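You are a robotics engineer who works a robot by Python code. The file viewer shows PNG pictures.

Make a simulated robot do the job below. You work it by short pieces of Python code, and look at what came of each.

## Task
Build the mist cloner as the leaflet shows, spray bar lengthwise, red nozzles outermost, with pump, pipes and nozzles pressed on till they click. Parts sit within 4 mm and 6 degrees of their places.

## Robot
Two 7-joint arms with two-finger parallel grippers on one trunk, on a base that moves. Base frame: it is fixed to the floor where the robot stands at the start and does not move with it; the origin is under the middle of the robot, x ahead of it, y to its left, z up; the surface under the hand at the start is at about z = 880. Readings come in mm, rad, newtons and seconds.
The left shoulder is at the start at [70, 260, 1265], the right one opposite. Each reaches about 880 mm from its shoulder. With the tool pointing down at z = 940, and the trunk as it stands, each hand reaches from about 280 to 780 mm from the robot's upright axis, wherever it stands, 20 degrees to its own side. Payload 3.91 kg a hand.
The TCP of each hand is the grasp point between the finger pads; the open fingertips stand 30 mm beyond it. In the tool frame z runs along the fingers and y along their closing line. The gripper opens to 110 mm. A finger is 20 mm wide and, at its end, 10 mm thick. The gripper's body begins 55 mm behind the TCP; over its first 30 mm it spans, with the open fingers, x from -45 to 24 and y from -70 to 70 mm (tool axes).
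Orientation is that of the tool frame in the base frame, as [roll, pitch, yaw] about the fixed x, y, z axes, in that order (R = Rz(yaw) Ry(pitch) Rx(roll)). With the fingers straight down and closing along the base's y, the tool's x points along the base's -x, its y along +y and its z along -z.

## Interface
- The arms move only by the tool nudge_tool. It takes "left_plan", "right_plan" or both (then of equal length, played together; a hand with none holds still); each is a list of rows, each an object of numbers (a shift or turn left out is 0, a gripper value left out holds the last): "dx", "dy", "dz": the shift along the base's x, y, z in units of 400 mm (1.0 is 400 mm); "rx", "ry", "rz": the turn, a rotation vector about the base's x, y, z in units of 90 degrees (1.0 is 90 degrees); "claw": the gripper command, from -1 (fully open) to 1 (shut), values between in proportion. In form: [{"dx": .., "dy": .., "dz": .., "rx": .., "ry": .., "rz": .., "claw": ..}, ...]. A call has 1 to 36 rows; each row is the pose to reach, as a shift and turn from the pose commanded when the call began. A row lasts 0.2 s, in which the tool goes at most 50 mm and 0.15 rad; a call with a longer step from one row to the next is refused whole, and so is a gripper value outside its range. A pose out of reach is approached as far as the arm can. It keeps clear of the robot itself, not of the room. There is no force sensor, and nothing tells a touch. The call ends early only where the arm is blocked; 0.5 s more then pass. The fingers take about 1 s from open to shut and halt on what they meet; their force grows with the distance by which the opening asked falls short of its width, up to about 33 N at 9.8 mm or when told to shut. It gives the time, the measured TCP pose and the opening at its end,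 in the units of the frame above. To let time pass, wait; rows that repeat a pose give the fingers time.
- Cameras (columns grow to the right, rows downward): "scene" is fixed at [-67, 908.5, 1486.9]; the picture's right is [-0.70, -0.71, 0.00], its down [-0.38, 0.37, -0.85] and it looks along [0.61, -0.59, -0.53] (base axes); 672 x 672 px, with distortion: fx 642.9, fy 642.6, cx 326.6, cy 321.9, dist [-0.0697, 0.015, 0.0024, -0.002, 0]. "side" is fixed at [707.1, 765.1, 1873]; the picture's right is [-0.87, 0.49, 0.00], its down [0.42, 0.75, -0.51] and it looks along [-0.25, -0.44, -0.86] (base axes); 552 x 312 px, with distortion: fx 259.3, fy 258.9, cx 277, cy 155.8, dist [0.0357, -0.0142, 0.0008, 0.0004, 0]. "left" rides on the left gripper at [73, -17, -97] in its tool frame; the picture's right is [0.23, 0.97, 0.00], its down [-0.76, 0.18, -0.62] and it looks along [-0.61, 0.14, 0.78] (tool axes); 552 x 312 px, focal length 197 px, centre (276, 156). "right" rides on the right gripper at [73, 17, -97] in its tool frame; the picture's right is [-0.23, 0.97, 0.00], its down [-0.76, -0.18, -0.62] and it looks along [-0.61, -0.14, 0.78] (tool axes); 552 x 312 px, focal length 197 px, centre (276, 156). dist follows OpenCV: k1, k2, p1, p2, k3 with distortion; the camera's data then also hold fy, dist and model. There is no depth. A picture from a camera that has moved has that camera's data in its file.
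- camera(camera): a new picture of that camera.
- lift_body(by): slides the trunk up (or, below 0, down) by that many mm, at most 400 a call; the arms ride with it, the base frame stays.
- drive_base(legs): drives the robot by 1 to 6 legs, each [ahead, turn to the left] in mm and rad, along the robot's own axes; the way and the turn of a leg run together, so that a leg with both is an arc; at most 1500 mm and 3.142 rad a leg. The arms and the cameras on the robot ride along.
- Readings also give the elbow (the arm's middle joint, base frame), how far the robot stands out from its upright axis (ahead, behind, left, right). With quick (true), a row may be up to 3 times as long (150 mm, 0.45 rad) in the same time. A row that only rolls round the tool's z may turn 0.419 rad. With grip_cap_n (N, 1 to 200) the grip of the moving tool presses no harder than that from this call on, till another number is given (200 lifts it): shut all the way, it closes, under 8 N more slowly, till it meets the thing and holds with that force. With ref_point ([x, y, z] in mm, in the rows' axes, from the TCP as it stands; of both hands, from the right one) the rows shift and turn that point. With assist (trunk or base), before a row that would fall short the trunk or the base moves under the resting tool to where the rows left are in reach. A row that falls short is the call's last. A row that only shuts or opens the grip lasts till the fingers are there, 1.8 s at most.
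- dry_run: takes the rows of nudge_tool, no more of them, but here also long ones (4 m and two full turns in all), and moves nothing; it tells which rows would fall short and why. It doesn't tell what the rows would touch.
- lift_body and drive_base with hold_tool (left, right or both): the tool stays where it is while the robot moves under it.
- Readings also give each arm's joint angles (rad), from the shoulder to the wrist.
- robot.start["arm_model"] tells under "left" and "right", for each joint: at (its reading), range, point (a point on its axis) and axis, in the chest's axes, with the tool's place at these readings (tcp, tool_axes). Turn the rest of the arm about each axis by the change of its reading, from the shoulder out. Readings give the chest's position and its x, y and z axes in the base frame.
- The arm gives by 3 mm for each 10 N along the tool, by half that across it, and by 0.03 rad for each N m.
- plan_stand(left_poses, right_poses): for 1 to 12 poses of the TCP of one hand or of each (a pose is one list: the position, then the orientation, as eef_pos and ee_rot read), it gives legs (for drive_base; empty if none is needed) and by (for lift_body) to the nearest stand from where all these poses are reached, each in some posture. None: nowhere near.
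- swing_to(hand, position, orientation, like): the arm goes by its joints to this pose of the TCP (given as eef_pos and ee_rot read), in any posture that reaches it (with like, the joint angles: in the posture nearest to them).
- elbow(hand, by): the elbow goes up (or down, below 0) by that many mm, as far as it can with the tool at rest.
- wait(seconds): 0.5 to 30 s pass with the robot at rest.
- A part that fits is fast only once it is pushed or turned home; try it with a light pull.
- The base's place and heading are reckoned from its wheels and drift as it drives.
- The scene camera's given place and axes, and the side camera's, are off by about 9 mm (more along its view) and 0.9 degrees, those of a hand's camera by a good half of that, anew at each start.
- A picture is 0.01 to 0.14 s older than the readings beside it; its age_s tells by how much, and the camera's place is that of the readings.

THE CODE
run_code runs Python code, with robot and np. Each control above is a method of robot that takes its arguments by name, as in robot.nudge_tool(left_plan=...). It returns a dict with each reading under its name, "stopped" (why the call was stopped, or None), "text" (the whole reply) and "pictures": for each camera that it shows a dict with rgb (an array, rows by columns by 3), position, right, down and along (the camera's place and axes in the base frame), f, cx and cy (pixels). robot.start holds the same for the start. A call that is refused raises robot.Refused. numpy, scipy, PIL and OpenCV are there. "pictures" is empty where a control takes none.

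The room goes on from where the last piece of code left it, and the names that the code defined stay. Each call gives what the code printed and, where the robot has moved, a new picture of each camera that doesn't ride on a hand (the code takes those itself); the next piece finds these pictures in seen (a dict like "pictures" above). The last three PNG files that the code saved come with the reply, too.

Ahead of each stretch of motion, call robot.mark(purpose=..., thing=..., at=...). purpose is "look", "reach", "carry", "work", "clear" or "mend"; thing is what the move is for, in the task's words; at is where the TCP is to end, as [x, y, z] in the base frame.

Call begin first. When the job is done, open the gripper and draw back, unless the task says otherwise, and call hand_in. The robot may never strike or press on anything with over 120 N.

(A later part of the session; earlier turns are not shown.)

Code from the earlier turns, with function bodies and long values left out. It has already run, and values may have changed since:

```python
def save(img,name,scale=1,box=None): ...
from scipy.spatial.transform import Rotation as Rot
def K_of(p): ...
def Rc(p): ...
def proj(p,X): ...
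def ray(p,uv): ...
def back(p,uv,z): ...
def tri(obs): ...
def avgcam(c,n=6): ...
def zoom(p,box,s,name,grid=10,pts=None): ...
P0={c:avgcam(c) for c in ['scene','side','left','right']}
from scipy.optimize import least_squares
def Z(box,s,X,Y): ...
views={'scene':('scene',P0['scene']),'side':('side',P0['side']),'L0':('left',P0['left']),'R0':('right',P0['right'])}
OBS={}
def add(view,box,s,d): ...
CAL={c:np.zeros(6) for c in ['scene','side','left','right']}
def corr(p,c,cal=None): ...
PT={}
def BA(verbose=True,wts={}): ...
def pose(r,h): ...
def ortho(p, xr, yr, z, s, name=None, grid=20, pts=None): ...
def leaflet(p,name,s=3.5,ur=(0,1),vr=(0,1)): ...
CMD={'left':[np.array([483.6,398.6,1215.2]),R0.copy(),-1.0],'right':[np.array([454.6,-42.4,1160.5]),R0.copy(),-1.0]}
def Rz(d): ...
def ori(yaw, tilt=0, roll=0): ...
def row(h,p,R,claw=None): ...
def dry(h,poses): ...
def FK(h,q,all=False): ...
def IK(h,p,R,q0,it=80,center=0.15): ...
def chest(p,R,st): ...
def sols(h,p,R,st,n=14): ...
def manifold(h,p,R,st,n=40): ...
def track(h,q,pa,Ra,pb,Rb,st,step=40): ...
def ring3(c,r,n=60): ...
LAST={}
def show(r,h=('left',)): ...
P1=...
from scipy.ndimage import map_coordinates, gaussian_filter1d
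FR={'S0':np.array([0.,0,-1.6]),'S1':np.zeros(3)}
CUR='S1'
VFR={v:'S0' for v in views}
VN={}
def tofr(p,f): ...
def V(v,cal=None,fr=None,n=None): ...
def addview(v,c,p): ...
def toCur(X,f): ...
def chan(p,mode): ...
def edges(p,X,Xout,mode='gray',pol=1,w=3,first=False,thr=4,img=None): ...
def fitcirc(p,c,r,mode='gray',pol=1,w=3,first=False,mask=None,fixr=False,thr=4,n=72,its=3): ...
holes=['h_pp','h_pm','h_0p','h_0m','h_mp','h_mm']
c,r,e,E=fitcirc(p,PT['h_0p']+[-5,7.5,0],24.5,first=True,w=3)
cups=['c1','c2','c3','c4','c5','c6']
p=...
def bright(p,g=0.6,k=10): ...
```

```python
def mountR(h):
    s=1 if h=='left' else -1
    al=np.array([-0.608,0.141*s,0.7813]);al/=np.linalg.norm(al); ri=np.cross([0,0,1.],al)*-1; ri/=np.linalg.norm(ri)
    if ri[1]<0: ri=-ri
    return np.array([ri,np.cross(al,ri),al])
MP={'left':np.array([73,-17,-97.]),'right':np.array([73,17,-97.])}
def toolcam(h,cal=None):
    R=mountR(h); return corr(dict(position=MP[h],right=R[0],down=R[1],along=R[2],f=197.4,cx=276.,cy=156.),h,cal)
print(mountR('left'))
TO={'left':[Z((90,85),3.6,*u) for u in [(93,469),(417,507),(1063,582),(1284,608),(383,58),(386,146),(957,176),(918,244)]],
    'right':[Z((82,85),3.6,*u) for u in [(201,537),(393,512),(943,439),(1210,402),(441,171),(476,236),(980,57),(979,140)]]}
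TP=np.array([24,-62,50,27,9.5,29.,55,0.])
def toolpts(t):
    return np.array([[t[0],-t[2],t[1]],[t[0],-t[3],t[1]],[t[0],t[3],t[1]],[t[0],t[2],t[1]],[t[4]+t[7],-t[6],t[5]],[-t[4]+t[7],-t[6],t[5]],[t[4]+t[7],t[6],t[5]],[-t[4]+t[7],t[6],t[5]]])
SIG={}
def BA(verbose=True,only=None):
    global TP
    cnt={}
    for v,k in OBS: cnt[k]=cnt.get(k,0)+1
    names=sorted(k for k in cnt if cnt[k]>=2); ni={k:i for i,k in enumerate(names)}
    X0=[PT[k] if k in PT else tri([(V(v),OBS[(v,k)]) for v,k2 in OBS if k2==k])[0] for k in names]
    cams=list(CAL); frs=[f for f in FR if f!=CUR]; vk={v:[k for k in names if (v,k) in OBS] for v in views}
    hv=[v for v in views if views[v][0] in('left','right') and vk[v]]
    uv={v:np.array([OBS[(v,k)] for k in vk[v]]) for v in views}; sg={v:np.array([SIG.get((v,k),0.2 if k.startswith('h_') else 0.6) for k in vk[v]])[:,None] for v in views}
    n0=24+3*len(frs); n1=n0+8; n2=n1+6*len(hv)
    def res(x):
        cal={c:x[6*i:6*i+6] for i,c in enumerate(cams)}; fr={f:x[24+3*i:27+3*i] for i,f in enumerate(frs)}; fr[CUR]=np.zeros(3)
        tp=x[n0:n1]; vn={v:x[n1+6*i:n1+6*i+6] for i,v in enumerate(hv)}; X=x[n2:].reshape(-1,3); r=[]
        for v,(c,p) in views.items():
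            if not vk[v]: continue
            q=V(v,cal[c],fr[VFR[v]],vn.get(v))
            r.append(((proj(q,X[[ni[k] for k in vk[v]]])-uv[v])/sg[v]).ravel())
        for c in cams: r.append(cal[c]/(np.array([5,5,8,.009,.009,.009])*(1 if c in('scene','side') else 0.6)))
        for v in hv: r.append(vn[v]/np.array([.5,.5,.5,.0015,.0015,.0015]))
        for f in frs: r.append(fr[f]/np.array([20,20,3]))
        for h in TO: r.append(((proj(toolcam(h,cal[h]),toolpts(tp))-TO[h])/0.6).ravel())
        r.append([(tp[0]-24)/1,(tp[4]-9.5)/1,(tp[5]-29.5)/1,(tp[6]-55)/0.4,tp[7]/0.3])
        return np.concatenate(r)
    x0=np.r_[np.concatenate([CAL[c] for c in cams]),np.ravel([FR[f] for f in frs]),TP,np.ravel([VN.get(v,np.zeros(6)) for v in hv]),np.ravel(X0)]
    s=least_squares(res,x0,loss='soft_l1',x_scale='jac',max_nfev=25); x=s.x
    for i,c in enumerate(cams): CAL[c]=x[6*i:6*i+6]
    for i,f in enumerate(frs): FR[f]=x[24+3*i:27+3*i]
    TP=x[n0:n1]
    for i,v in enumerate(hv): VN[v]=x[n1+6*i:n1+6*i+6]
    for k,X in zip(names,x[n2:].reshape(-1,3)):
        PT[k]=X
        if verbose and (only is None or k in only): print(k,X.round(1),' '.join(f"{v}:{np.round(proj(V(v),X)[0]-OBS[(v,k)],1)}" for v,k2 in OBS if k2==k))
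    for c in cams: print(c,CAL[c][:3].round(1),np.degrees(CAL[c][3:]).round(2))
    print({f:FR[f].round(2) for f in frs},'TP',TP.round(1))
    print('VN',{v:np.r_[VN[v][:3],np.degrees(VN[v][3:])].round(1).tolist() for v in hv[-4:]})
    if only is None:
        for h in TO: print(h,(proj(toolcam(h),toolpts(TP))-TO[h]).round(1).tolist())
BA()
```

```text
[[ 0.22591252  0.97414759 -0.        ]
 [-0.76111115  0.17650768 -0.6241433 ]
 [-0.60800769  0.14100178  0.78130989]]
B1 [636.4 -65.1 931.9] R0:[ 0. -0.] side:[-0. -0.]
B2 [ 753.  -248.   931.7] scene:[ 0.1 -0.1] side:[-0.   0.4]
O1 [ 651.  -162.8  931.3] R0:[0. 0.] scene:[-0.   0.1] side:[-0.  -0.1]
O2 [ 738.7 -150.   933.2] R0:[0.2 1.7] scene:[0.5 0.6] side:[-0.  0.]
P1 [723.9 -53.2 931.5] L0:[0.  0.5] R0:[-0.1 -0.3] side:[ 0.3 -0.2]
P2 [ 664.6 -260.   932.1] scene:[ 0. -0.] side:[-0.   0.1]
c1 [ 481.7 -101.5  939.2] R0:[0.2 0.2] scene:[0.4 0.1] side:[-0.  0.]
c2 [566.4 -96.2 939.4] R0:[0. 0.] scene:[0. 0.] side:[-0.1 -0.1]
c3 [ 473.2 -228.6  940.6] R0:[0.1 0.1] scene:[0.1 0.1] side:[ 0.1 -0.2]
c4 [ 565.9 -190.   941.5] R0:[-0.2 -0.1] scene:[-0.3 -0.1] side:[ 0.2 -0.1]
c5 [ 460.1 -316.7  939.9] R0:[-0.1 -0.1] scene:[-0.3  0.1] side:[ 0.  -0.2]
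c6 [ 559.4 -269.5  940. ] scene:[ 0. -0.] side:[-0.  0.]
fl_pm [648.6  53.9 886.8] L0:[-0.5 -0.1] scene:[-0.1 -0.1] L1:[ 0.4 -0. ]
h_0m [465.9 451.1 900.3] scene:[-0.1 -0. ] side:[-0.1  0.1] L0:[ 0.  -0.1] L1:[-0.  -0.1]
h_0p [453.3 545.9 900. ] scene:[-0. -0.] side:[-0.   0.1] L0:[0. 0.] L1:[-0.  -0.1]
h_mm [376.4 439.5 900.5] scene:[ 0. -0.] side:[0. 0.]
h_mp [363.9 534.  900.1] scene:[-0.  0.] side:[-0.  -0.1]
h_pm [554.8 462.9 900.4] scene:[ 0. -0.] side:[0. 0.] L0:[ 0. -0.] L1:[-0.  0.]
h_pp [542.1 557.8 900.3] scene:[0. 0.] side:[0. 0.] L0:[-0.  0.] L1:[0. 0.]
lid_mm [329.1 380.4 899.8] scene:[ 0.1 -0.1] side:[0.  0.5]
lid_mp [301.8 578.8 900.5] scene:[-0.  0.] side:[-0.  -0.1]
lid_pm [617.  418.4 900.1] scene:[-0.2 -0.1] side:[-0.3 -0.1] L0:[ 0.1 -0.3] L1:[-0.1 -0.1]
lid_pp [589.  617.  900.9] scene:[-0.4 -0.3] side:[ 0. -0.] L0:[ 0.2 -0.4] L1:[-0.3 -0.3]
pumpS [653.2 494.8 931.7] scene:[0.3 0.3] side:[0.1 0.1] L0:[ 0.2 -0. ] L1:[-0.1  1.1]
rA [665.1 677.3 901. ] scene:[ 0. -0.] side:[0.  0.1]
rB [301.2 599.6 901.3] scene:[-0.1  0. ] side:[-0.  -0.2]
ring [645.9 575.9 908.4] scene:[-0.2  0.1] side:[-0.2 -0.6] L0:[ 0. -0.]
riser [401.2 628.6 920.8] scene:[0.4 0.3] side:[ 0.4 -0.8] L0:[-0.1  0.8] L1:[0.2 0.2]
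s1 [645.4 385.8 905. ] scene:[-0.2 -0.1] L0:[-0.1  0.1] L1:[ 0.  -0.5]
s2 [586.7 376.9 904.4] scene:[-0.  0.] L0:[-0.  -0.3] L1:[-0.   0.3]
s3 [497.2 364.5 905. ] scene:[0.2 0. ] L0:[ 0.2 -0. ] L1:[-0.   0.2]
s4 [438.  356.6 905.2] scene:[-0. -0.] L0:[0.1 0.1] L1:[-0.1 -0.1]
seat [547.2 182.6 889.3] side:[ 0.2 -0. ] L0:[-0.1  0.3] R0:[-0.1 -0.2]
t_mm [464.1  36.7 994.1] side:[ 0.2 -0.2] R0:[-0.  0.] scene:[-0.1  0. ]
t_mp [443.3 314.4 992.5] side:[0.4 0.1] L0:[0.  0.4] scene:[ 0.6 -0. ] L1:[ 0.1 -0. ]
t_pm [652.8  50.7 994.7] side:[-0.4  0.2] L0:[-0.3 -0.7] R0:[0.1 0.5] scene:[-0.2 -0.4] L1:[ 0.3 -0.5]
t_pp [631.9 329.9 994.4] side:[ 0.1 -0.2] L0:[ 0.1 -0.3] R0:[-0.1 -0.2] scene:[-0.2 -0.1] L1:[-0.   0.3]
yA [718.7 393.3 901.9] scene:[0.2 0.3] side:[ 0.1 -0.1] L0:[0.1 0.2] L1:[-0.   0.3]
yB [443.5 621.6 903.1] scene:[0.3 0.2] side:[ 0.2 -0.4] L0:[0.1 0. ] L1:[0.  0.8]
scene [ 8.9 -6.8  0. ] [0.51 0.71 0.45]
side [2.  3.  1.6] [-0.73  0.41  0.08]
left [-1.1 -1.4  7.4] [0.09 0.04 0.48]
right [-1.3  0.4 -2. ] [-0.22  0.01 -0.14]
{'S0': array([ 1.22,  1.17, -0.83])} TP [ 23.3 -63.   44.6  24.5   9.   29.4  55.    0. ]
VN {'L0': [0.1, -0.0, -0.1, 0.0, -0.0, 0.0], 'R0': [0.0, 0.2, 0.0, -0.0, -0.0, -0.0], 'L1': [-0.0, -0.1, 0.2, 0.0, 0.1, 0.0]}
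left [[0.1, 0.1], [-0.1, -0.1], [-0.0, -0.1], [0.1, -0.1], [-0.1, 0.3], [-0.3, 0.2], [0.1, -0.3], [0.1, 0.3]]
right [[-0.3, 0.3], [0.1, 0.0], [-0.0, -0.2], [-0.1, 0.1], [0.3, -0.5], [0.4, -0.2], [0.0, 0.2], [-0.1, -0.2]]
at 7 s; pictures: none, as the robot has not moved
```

```python
r=LAST['r']
CMD['left']=[np.array([495.5,385.1,1136.3]),pose(r,'left')[1],-1.0]
CMD['right']=[*pose(r,'right'),-1.0]
def W2C(w): return float(np.clip(1-2*w/110.,-1,1))
def mkpath(h,wps,v=230,w=0.7,acc=0.5,vend=None):
    """wps: list of (p,R or None,claw or None[,blend mm[,speed]])"""
    p0,Rs,c0=CMD[h]; K=[np.r_[p0,0,0,0,c0]]; B=[0]; VS=[v]; Rp=Rs; c=c0
    for wp in wps:
        R=Rp if wp[1] is None else wp[1]; c=c if wp[2] is None else wp[2]; Rp=R
        K.append(np.r_[wp[0],Rot.from_matrix(R@Rs.T).as_rotvec(),c]); B.append(wp[3] if len(wp)>3 else 30); VS.append(wp[4] if len(wp)>4 else v)
    K=np.array(K); D=[];SV=[]; prev=K[0]
    def seglen(a,b): return max(np.linalg.norm(b[:3]-a[:3]),1e-6)
    for i in range(1,len(K)):
        if i<len(K)-1 and B[i]>0:
            a=K[i]+(K[i-1]-K[i])*min(0.5 if i>1 else 0.8,B[i]/seglen(K[i-1],K[i])); b=K[i]+(K[i+1]-K[i])*min(0.5 if i<len(K)-2 else 0.8,B[i]/seglen(K[i],K[i+1]))
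        else: a=b=K[i]
        for t in np.linspace(0,1,60): D.append(prev+(a-prev)*t); SV.append(VS[i])
        if a is not b:
            for t in np.linspace(0,1,30): D.append((1-t)**2*a+2*t*(1-t)*K[i]+t*t*b); SV.append(VS[i]*(1-t)+t*VS[i+1])
        prev=b
    D=np.array(D); d=np.diff(D,axis=0)
    ds=np.maximum(np.linalg.norm(d[:,:3],axis=1)/np.array(SV[1:]),np.linalg.norm(d[:,3:6],axis=1)/w)+1e-9
    s=np.r_[0,np.cumsum(ds)]; L=s[-1]
    n=int(np.ceil((L+min(acc,L))/0.2)); T=n*0.2; ta=min(acc,T/2); t=np.arange(1,n+1)*0.2; vm=L/(T-ta)
    u=np.where(t<ta,0.5*vm*t*t/ta,np.where(t>T-ta,L-0.5*vm*(T-t)**2/ta,vm*(t-ta/2)))
    Q=np.array([np.interp(u,s,D[:,j]) for j in range(7)]).T; Q[-1]=K[-1]
    return [(q[:3],Rot.from_rotvec(q[3:6]).as_matrix()@Rs,float(np.clip(q[6],-1,1))) for q in Q]
LOG=[]
def run(h,steps,check=True,**kw):
    rows=[row(h,*s) for s in steps]
    if check:
        t=robot.dry_run(**{h+'_plan':rows})['text']
        if 'every row is in reach' not in t: print('DRY:',t); return None
    r=robot.nudge_tool(**{h+'_plan':rows},**kw)
    CMD[h]=[np.array(steps[-1][0],float),steps[-1][1],steps[-1][2] if steps[-1][2] is not None else CMD[h][2]]
    LOG.append((h,CMD[h][0].copy(),CMD[h][1].copy(),*pose(r,h)))
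    show(r,(h,))
    if r['stopped'] is not None or 'short' in r['text']: print(r['text'])
    return r
def go(h,wps,v=230,w=0.7,acc=0.5,**kw): return run(h,mkpath(h,wps,v,w,acc),**kw)
def grip(h,claw,**kw): return run(h,[(CMD[h][0],CMD[h][1],claw)],check=False,**kw)
def snap(h,name,n=4):
    p=avgcam(h,n); t,R=pose(LAST['r'],h); Rm=mountR(h)@R.T
    p['position']=0.5*(p['position']+t+R@MP[h]); Ra=Rc(p); Ra=Rot.from_rotvec(0.5*Rot.from_matrix(Rm@Ra.T).as_rotvec()).as_matrix()@Ra
    p['right'],p['down'],p['along']=Ra; p['w']=LAST['r'][h+'_width']; p['cmd']=CMD[h][0].copy()
    addview(name,h,p); return V(name)
def tcp(v):
    h=views[v][0]; q=V(v); t=toolcam(h); R=Rc(q).T@Rc(t); return q['position']-R@t['position'],R
print(dry('left',[([653,495,990],ori(-35)),([653,495,934],ori(-35)),([653,495,1060],ori(-35)),([547,183,1060],ori(-85.5)),([547,183,934],ori(-85.5)),([547,183,1060],ori(-85.5)),([646,576,1030],ori(-35)),([646,576,925],ori(-35)),([646,576,1030],ori(-35)),([665,677,1000],ori(-82)),([665,677,918],ori(-82))]))
print(dry('left',[([718,393,1000],ori(-37)),([718,393,918],ori(-37)),([718,393,1060],ori(-37)),([555,78,1060],ori(-85)),([555,78,990],ori(-85)),([555,78,1060],ori(-85)),([301,600,1060],ori(8)),([301,600,918],ori(8)),([301,600,1060],ori(8)),([540,287,1060],ori(-85))]))
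```

```text
every row is in reach
left hand would fall short: row 7, 8, 9, 10 (row 7: joint 2, 4 at its end (1 is at the shoulder); short by 437.0 mm and 1.222 rad; another posture of the arm reaches the last pose; with assist the robot looks for a place from which the rows are in reach)
at 7 s; pictures: scene, side
```

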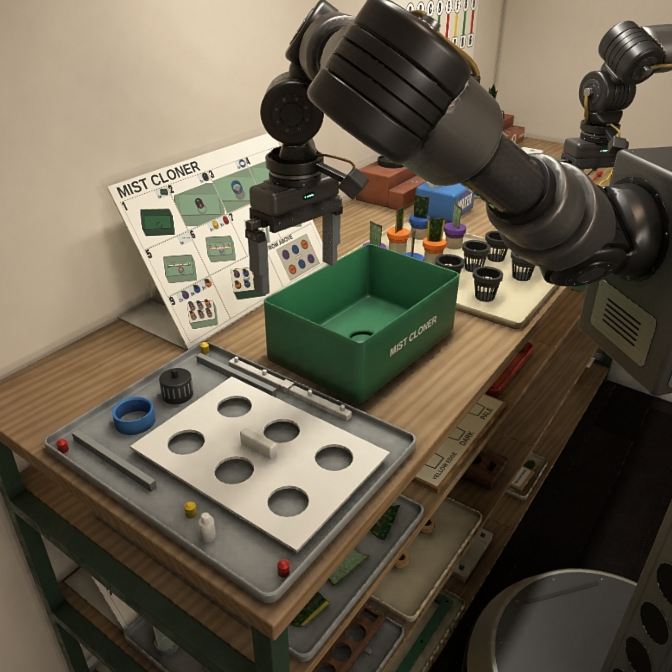

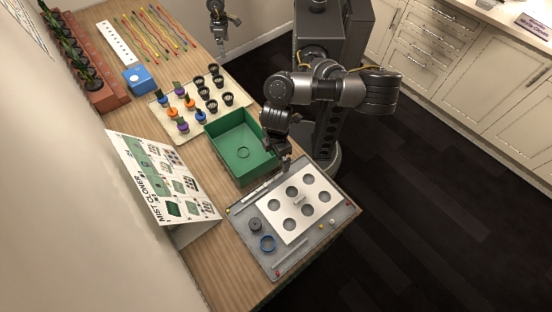

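```python
def predcam(h,p,R):
    t=toolcam(h); q=dict(t); q['position']=np.array(p)+R@t['position']
    for k in('right','down','along'): q[k]=R@t[k]
    return q
for yw in(-35,-15,0):
    print(yw,proj(predcam('left',[653,495,995],ori(yw)),[PT['yA'],PT['s1'],PT['s2'],PT['pumpS'],PT['ring']]).round().tolist())
robot.mark(purpose='reach',thing='pump',at=[653,495,934])
r=go('left',[([653,495,1040],ori(-10),W2C(72),60),([653,495,995],None,None)])
if r:
    p=snap('left','L2'); zoom(p,(100,0,460,215),3.6,'a.png',20,pts=proj(p,list(PT.values())))
```

```text
-35 [[222.0, 172.0], [177.0, 128.0], [125.0, 78.0], [277.0, 109.0], [366.0, 53.0]]
-15 [[192.0, 153.0], [159.0, 93.0], [115.0, 16.0], [277.0, 109.0], [367.0, 86.0]]
0 [[171.0, 133.0], [152.0, 60.0], [123.0, -39.0], [277.0, 108.0], [360.0, 108.0]]
t=9.0 stopped=None base=[25.3, -5.4, -0.551] chest=[25.1, -6.4, 1185.1]
 left: p=[654.2 495.4 993. ] cmd=[653. 495. 995.] drot=[-0.13 -0.21  0.11] w=71.9 q=[0.049, 2.018, -0.613, 1.45, -1.059, 0.508, 1.81] el=[418.6, 465.6, 1338.3]
at 9 s; pictures: scene, side, a.png
```

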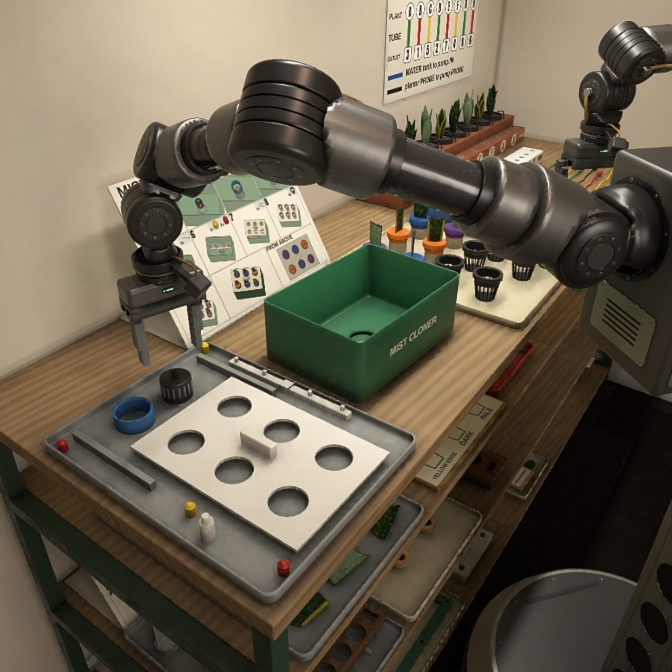

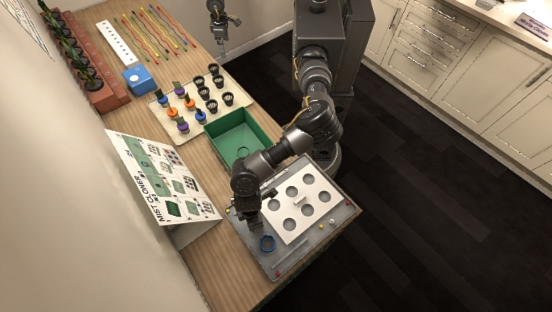

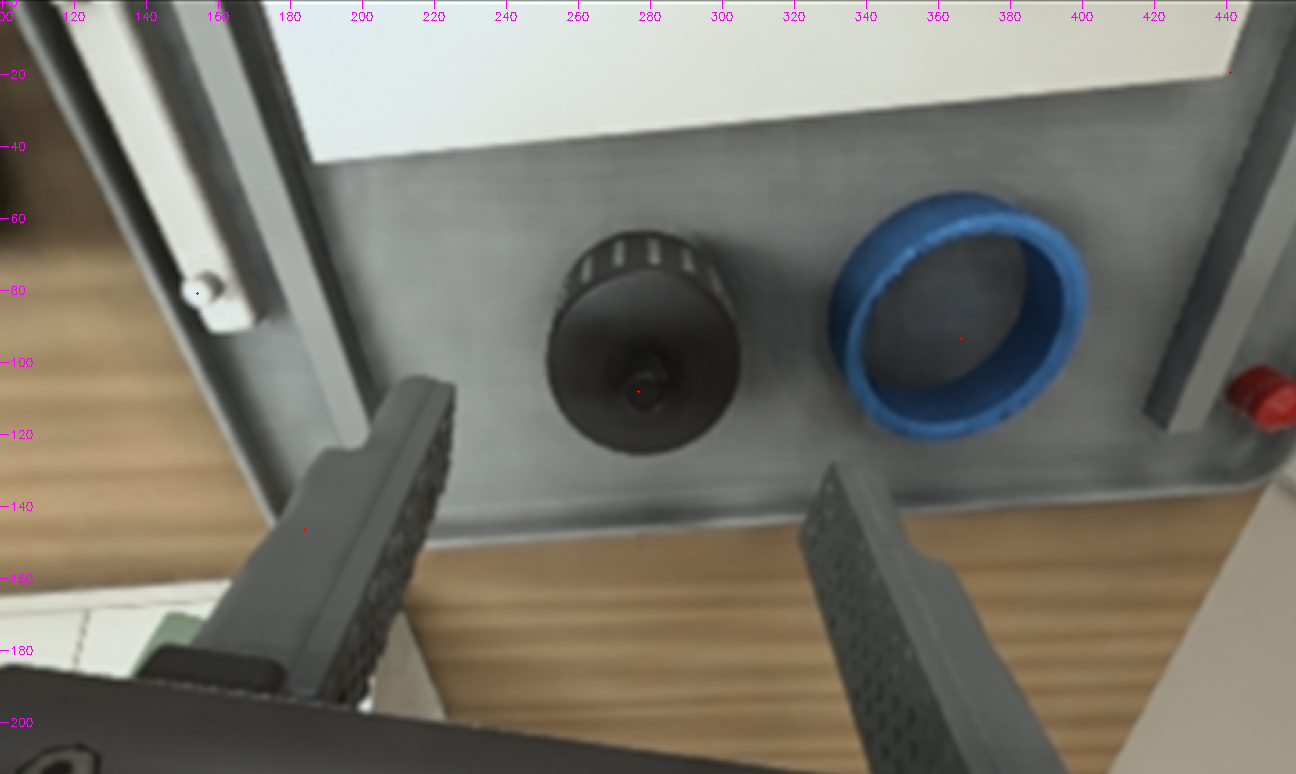

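```python
add('L2',(100,0),3.6,dict(lid_pm=(312,164),lid_pp=(1227,75),s1=(197,292),pumpS=(643,391),rA=(1280,403)))
def arc(p,c,r,a0,a1,n=40):
    """arc of a level circle; angles in degrees from the direction toward the camera"""
    b=np.arctan2(p['position'][1]-c[1],p['position'][0]-c[0])+np.radians(np.linspace(a0,a1,n))
    return np.c_[c[0]+r*np.cos(b),c[1]+r*np.sin(b),np.full(n,c[2])]
def multifit(x0,items,prior=None,ws=(2.5,1.5,1.2),ret=False):
    """items: (cam, fn(x,dr)->curve, mode, pol, thr)"""
    x=np.array(x0,float); imgs=[chan(it[0],it[2]) for it in items]
    for w in ws:
        Es=[edges(it[0],it[1](x,0),it[1](x,1),None,it[3],w,False,it[4],img=I) for it,I in zip(items,imgs)]
        def f(y):
            r=[((proj(it[0],it[1](y,0)[E[:,0].astype(int)])-E[:,1:3])*E[:,3:]).sum(1) for it,E in zip(items,Es) if len(E)]
            return np.concatenate(r+([ (y-np.array(x0))/np.array(prior)*0.3] if prior is not None else []))
        s=least_squares(f,x,loss='cauchy',f_scale=0.3); x=s.x
    info=[(len(E),round(float(np.median(((proj(it[0],it[1](x,0)[E[:,0].astype(int)])-E[:,1:3])*E[:,3:]).sum(1))),2) if len(E) else None) for it,E in zip(items,Es)]
    return (x,info,Es) if ret else (x,info)
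def A(p,fn,a0,a1,mode='gray',pol=1,thr=3,n=40):
    return (p,lambda x,dr:arc(p,fn(x)[:3],fn(x)[3]+dr,a0,a1,n),mode,pol,thr)
blue=lambda a:a[...,2]-a[...,0]
# pump: x,y,r,z0,z1
it=[]
for v in['scene','L0','L1','L2']:
    p=V(v); it+=[A(p,lambda x:(x[0],x[1],x[4],x[2]),100,260),A(p,lambda x:(x[0],x[1],x[3],x[2]),-55,55)]
xp,info=multifit([653.2,495.5,24,885,921],it); print('pump',xp.round(1),info)
it=[]
for v in['scene','L0','L2','side']:
    p=V(v); it+=[A(p,lambda x:(x[0],x[1],x[4],x[2]),100,260,blue,-1),A(p,lambda x:(x[0],x[1],x[3],x[2]),-60,60,blue,-1)]
p=V('L2'); it+=[A(p,lambda x:(x[0],x[1],x[4],x[5]),-50,50,blue,1),A(p,lambda x:(x[0],x[1],x[3],x[5]),130,230,blue,1)]
xs,info=multifit([646,576.5,30.5,885,909,26],it); print('sleeve',xs.round(1),info)
# seat: x,y,rin,rout,z0,z1
it=[]
for v in['L0','L1','R0','side']:
    p=V(v); it+=[A(p,lambda x:(x[0],x[1],x[4],x[3]),-45,45,'gray',1),A(p,lambda x:(x[0],x[1],x[5],x[3]),-45,45,'gray',-1),A(p,lambda x:(x[0],x[1],x[4],x[2]),135,225,'gray',-1),A(p,lambda x:(x[0],x[1],x[5],x[2]),135,225,'gray',1)]
xt,info=multifit([547.2,182.6,25.5,28,885,891],it,ws=(1.5,1,1)); print('seat',xt.round(1),info)
p=V('L1'); zoom(p,(115,35,175,95),12,'a.png',10,pts=proj(p,np.r_[ring3((xt[0],xt[1],xt[5]),xt[2]),ring3((xt[0],xt[1],xt[5]),xt[3])]))
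p=bright(V('L2')); zoom(p,(240,50,320,135),10,'b.png',10,pts=proj(p,np.r_[ring3((xp[0],xp[1],xp[4]),xp[2]),ring3((xp[0],xp[1],xp[3]),xp[2])]))
leaflet(corr(seen['scene'],'scene'),'c.png',3.5)
```

```text
pump [652.8 496.   23.1 887.4 921.2] [(40, -0.1), (40, -0.1), (40, 0.1), (40, 0.2), (40, 0.0), (40, 0.4), (40, 0.09), (35, -0.11)]
sleeve [645.3 575.6  28.2 886.1 910.6  25.2] [(40, -0.01), (40, 0.06), (40, -0.4), (40, 0.4), (40, 0.1), (40, 0.1), (40, -0.6), (40, -0.2), (40, -0.31), (40, 0.19)]
seat [548.9 182.5  24.7  28.6 885.4 892.3] [(40, -0.3), (40, -0.0), (40, 0.0), (40, -0.59), (40, 0.05), (40, -0.0), (40, -0.15), (38, 0.21), (40, 0.1), (40, 0.09), (40, 0.01), (40, 0.51), (40, -0.3), (40, 0.4), (40, 0.15), (40, -0.5)]
at 9 s; pictures: a.png, b.png, c.png
```

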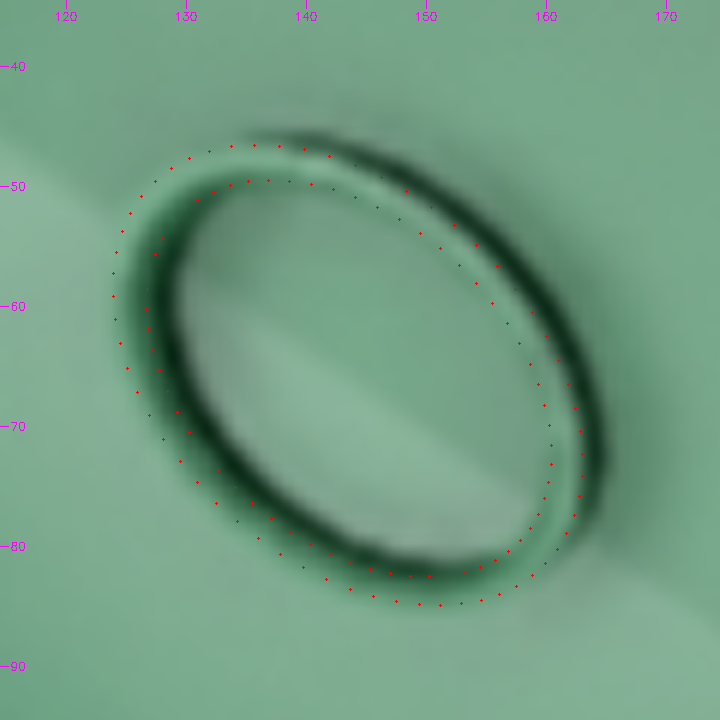

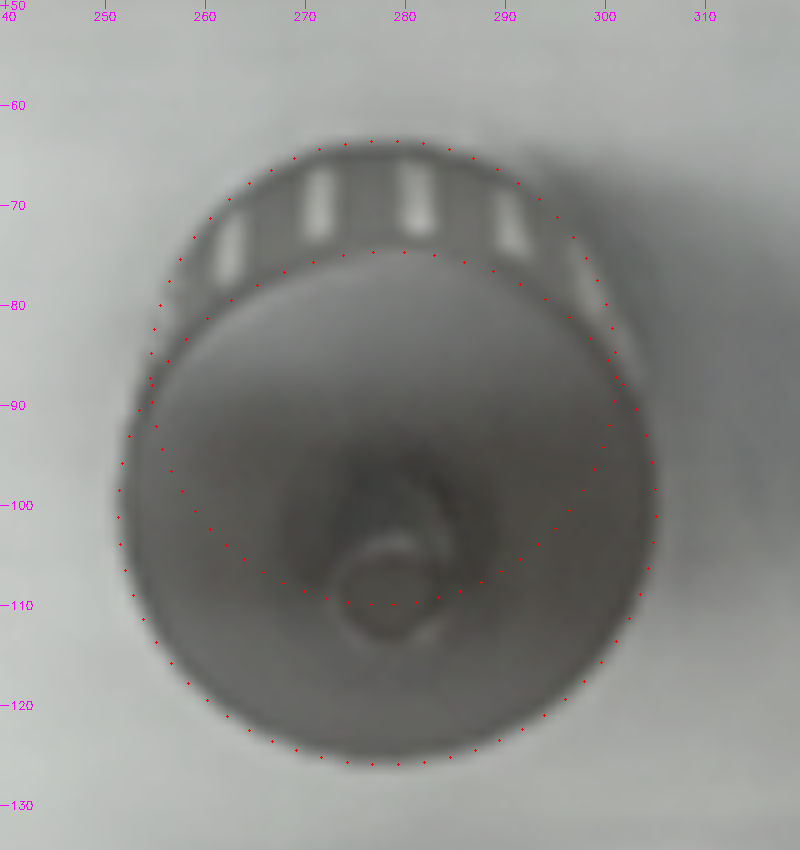

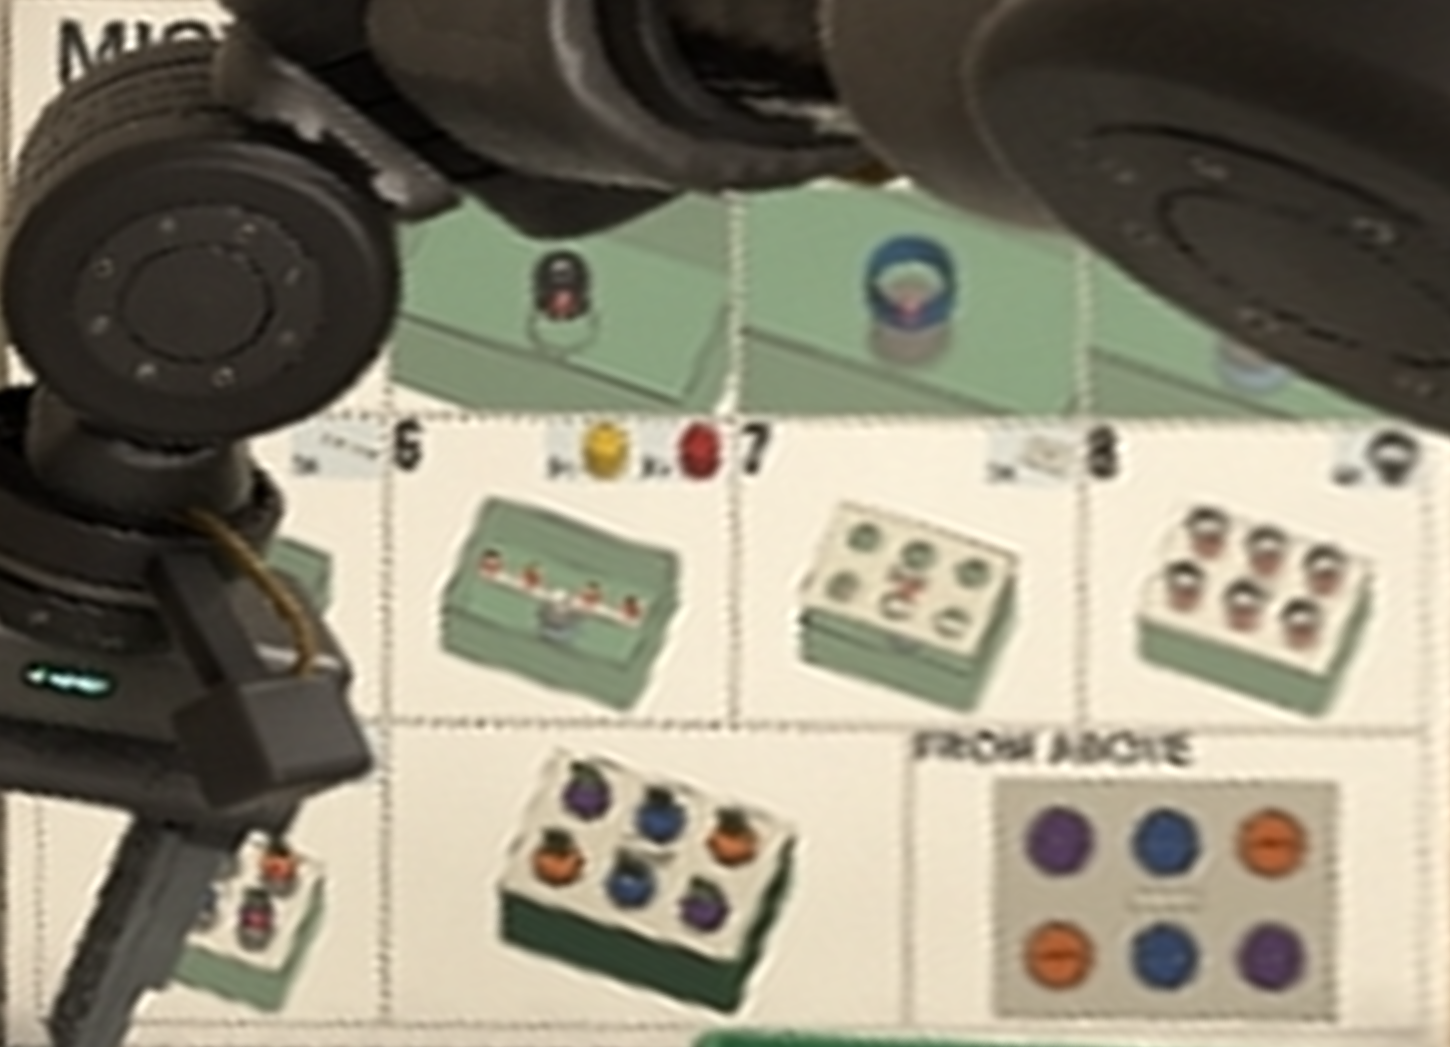

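```python
BA(only=['pumpS','rA','s1','lid_pp','lid_pm'])
def fitpump(vs,x0):
    it=[]
    for v in vs:
        p=V(v); it+=[A(p,lambda x:(x[0],x[1],x[4],x[2]),100,260),A(p,lambda x:(x[0],x[1],x[3],x[2]),-55,55)]
    return multifit(x0,it)
xp,info=fitpump(['scene','L0','L1','L2'],xp); print(xp.round(1),info)
print('tcp L2',tcp('L2')[0].round(1))
off=tcp('L2')[0]-CMD['left'][0]; print('off',off.round(1))
tgt=np.array([xp[0],xp[1],932])-off
r=go('left',[(tgt+[0,0,35],None,None,10),(tgt,None,None,0,90)],v=120)
if r:
    r=grip('left',1.0)
    p=snap('left','L3'); zoom(p,(100,0,460,215),3.6,'a.png',20)
```

```text
lid_pm [616.5 418.6 899.6] scene:[-0.1 -0.2] side:[-0.2 -0.1] L0:[ 0.2 -0.4] L1:[-0.  -0.2] L2:[0.  0.1]
lid_pp [589.4 617.6 899.6] scene:[-0.7 -0.3] side:[-0.1  0.1] L0:[ 0.  -0.2] L1:[-0.6 -0.2] L2:[ 0.  -0.2]
pumpS [653.4 495.6 930.9] scene:[-0.1  0.2] side:[0.1 0.2] L0:[0.3 0.1] L1:[0.1 1.2] L2:[-0.3 -0.2]
rA [664.  677.6 899. ] scene:[0.6 0.6] side:[ 0.2 -0.1] L2:[0.1 0.8]
s1 [645.1 385.9 904.5] scene:[-0.1 -0.4] L0:[-0.2  0.1] L1:[ 0.  -0.5] L2:[ 0.1 -0. ]
scene [ 7.6 -7.  -0.8] [0.47 0.78 0.32]
side [1.8 4.1 0.8] [-0.68  0.44  0.07]
left [-1.2 -1.3  7.4] [0.15 0.08 0.48]
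right [-1.2  0.5 -2. ] [-0.18 -0.02 -0.16]
{'S0': array([ 1.42,  0.97, -0.8 ])} TP [ 23.1 -63.   44.7  24.5   9.   29.4  55.    0.1]
VN {'L0': [0.1, -0.0, -0.1, 0.0, -0.0, 0.0], 'R0': [0.0, 0.2, 0.0, -0.0, -0.0, -0.0], 'L1': [0.0, -0.2, 0.2, 0.0, 0.1, 0.0], 'L2': [-0.0, 0.1, -0.0, -0.0, 0.0, 0.0]}
[653.4 496.2  23.4 886.1 919.6] [(40, 0.0), (40, -0.15), (40, 0.15), (40, 0.2), (40, 0.0), (40, 0.4), (40, 0.01), (35, -0.09)]
tcp L2 [654.1 495.  993. ]
off [ 1.1 -0.  -2. ]
t=10.7 stopped=None base=[25.3, -5.4, -0.551] chest=[25.2, -6.7, 1184.5]
 left: p=[652.2 494.8 931.5] cmd=[652.3 496.2 934. ] drot=[-0.13 -0.21  0.11] w=71.9 q=[0.024, 1.923, -0.653, 1.45, -0.979, 0.421, 1.836] el=[429.4, 475.5, 1300.8]
t=12.6 stopped=None base=[25.3, -5.4, -0.551] chest=[25.3, -6.4, 1184.5]
 left: p=[652.1 494.7 931.1] cmd=[652.3 496.2 934. ] drot=[-0.24 -0.19  0.11] w=46.6 q=[0.024, 1.922, -0.651, 1.45, -0.981, 0.421, 1.834] el=[426.8, 472.6, 1297.4]
at 13 s; pictures: scene, side, a.png
```

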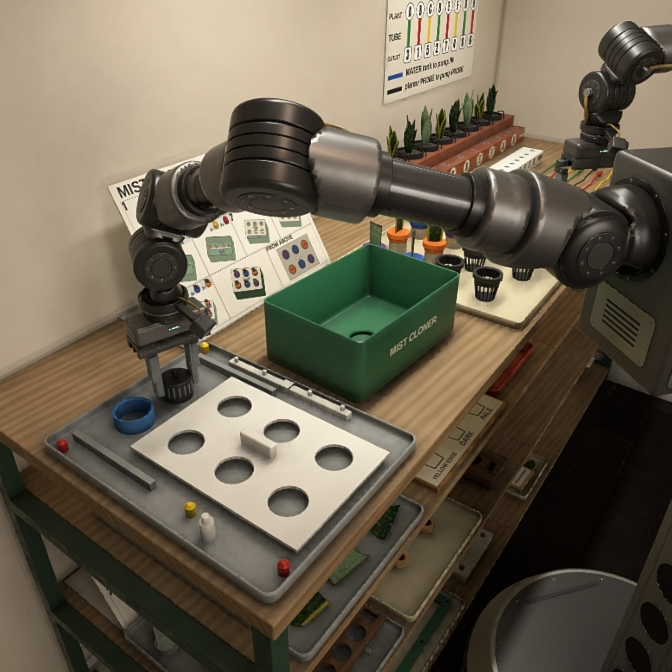

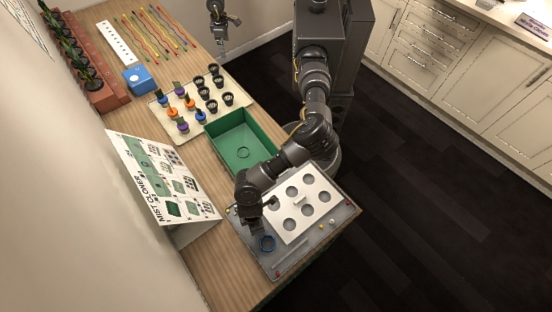

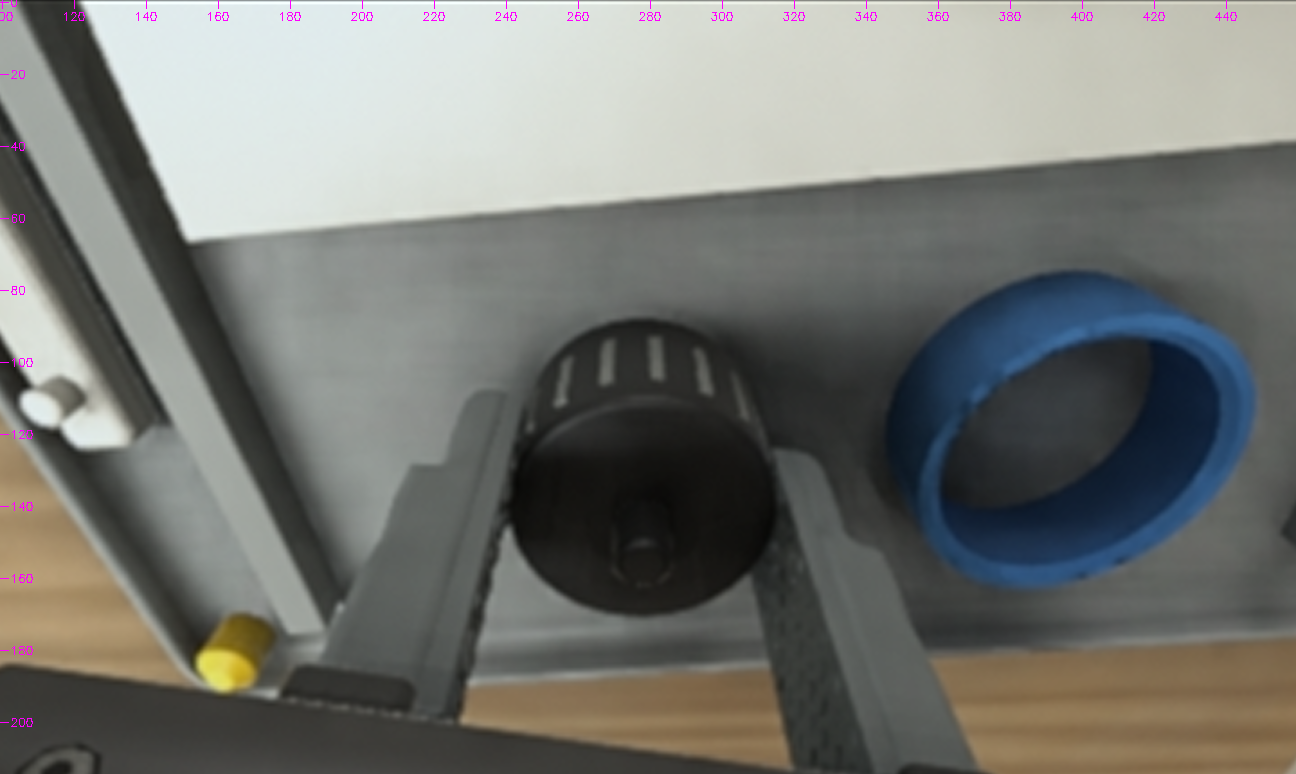

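```python
add('L3',(100,0),3.6,dict(lid_pm=(187,243),s1=(41,408)))
p=V('L3'); T3,R3=tcp('L3')
x,info=multifit([653,496,23.3,886,920],[A(p,lambda x:(x[0],x[1],x[4],x[2]),115,245),A(p,lambda x:(x[0],x[1],x[3],x[2]),-55,55)],prior=[5,5,.2,.5,.5]); print(x.round(1),info)
held=R3.T@(np.array([x[0],x[1],x[3]])-T3); print('tcp',T3.round(1),'pump bottom in tool',held.round(1))
robot.mark(purpose='carry',thing='pump',at=[548,183,931])
c=CMD['left'][0]
r=go('left',[([c[0],c[1],1075],ori(-15),None,70),([548,183,1075],ori(-85.5),None,60),([548,183,985],None,None,0,150)])
if r:
    p=snap('left','L4'); zoom(p,(100,0,460,215),3.6,'a.png',20,pts=proj(p,np.r_[ring3((xt[0],xt[1],xt[5]),xt[2]),ring3((xt[0],xt[1],xt[5]),xt[3])]))
    save(p['rgb'],'b.png',2)
```

```text
[652.8 495.2  23.3 886.2 919.7] [(40, -0.0), (35, -0.01)]
tcp [652.7 495.1 931.7] pump bottom in tool [ 0.2  0.3 45.5]
t=16.1 stopped=None base=[25.3, -5.4, -0.551] chest=[25.7, -7.5, 1184.7]
 left: p=[545.5 182.1 985.9] cmd=[548. 183. 985.] drot=[-0.12  0.02 -0.08] w=46.6 q=[-0.407, 2.285, 0.073, 2.367, -0.822, 0.176, 1.67] el=[479.4, 355.6, 1402.8]
at 16 s; pictures: scene, side, a.png, b.png
```

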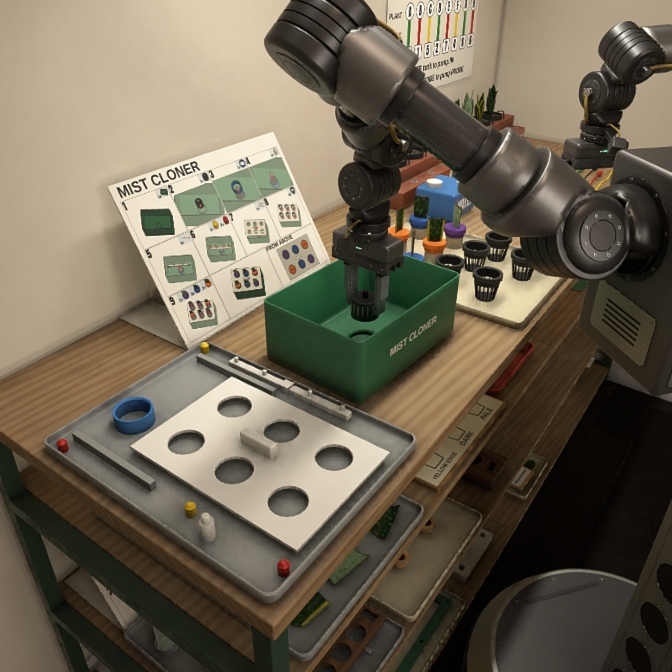

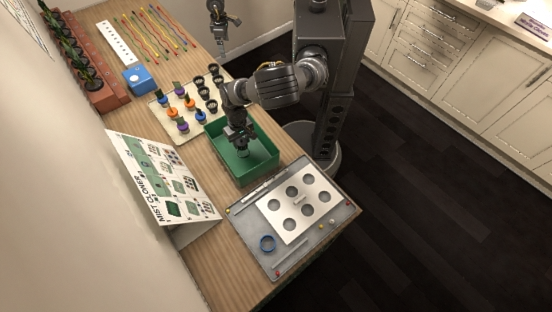

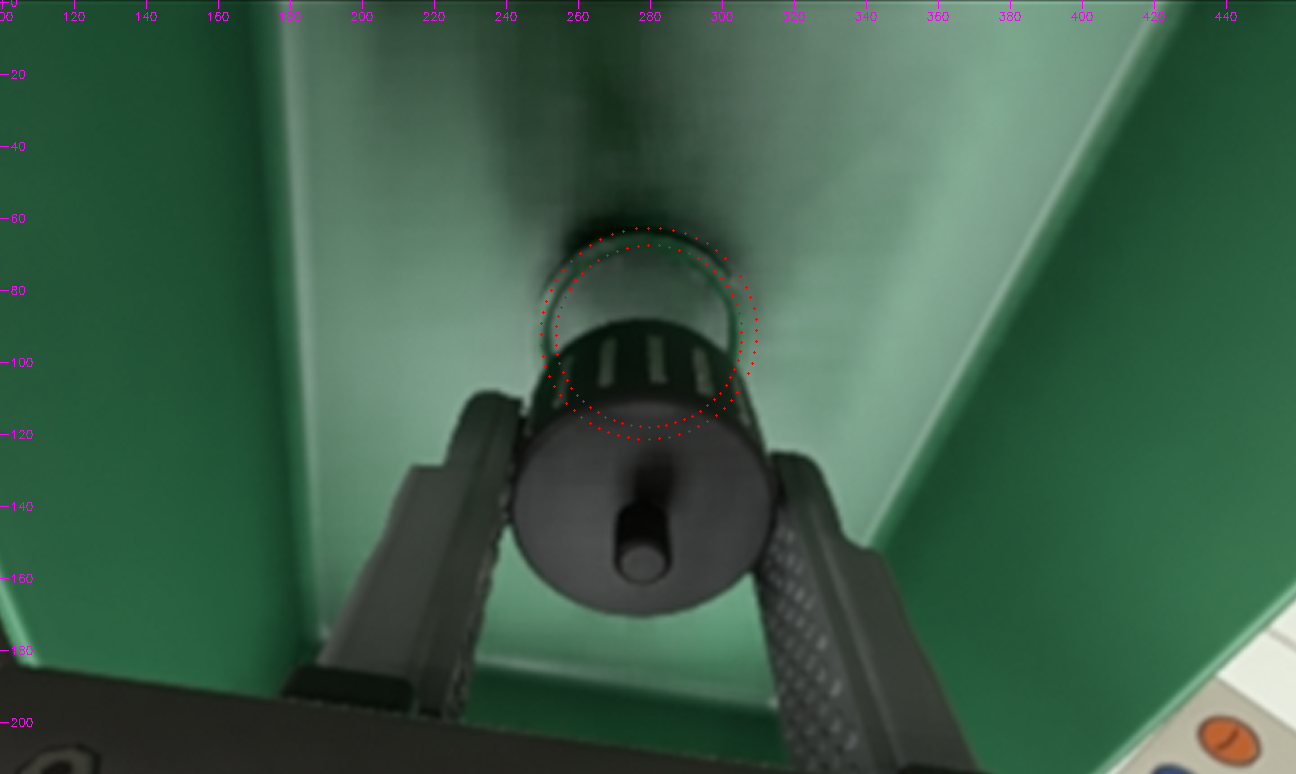

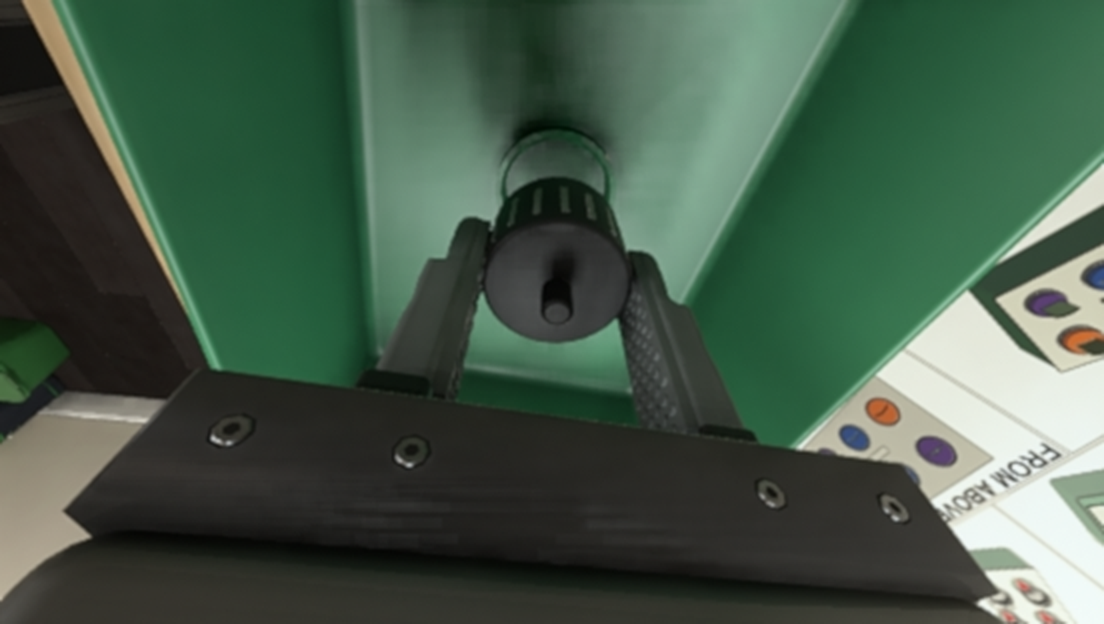

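```python
p=V('L4'); T4,R4=tcp('L4'); print(T4.round(1))
def stretch(p,box):
    q=dict(p); a=p['rgb'].astype(float); s=a[box[1]:box[3],box[0]:box[2]]; lo,hi=np.percentile(s,1),np.percentile(s,99)
    q['rgb']=(np.clip((a-lo)/(hi-lo),0,1)**0.7*255).astype(np.uint8); return q
box=(235,45,325,125)
o=ortho(stretch(p,box),(505,590),(140,225),891,12,'a.png',10,pts=np.r_[ring3((547.2,182.5,0),24.5),ring3((547.2,182.5,0),27.5)])
zoom(p,(390,130,552,290),6,'b.png',20)
```

```text
[545.8 182.2 986.4]
at 16 s; pictures: a.png, b.png
```

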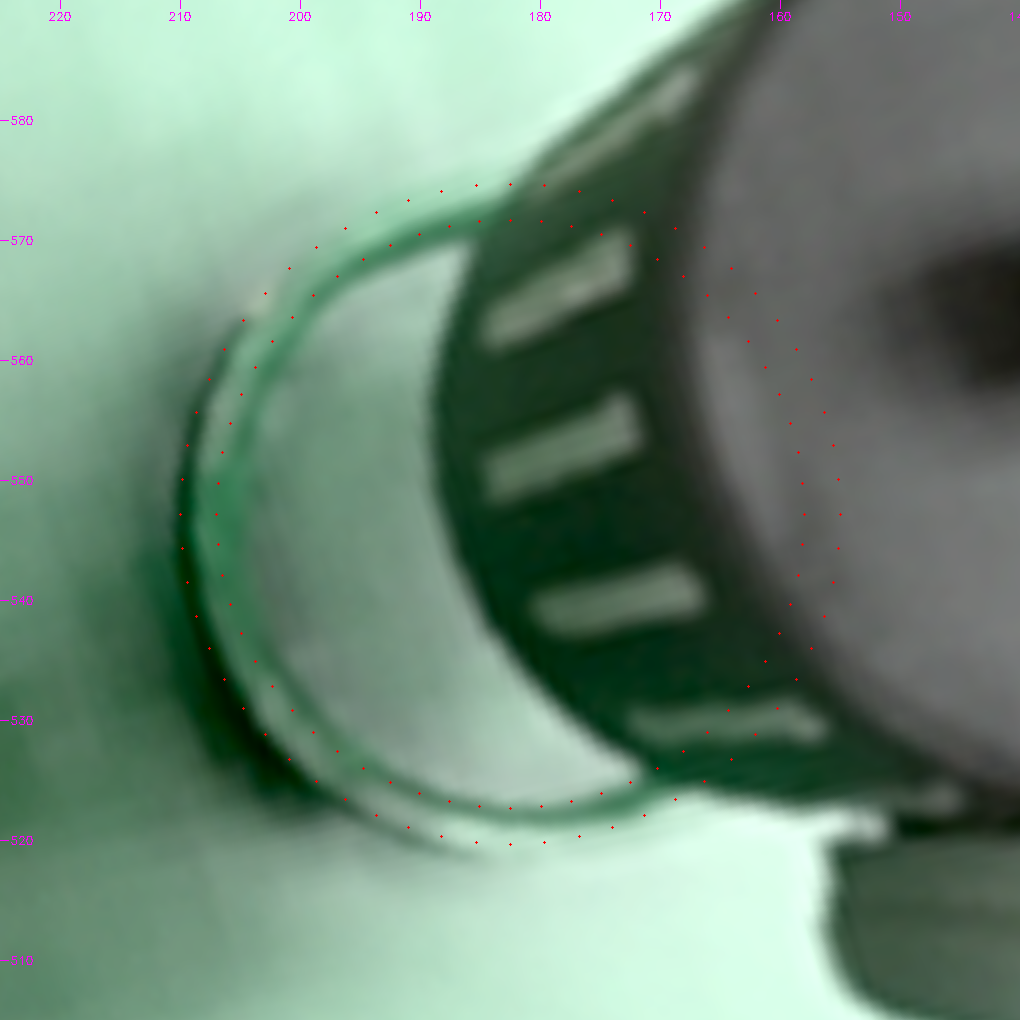

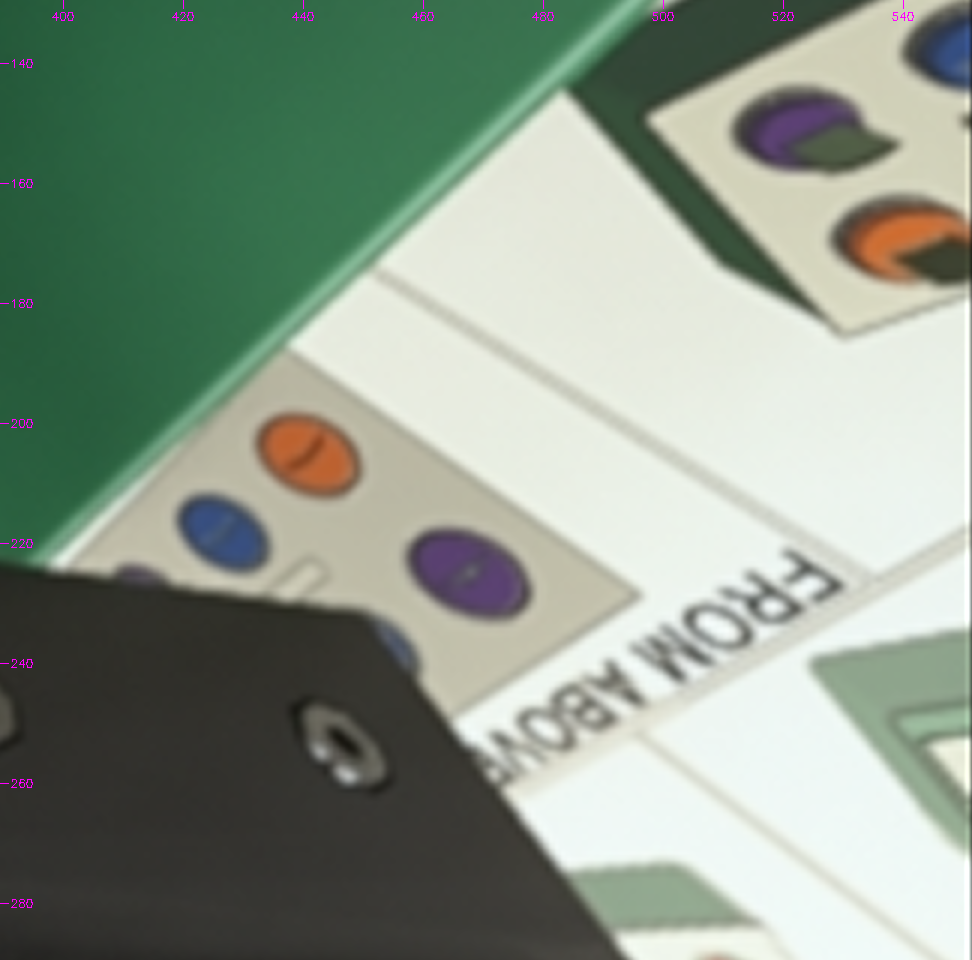

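```python
SEAT=np.array([547.1,181.7])
cur=T4+R4@held; d=np.r_[SEAT-cur[:2],897-cur[2]]; print(d.round(1))
r=go('left',[(CMD['left'][0]+d,None,None)],v=90)
p=snap('left','L5'); T5,R5=tcp('L5'); print('pump bottom',(T5+R5@held).round(1))
ortho(stretch(p,(235,60,325,140)),(505,590),(140,225),891,12,'a.png',10,pts=np.r_[ring3((*SEAT,0),25),ring3((*SEAT,0),27.5)])
```

```text
[  1.1  -0.6 -43.9]
t=17.4 stopped=None base=[25.3, -5.4, -0.551] chest=[25.8, -7.7, 1184.7]
 left: p=[549.6 181.3 941.4] cmd=[549.1 182.4 941.1] drot=[-0.12  0.02 -0.08] w=46.6 q=[-0.567, 2.255, 0.096, 2.339, -0.778, 0.056, 1.656] el=[505.7, 346.6, 1370.4]
pump bottom [550.2 181.6 896.5]
at 17 s; pictures: scene, side, a.png
```

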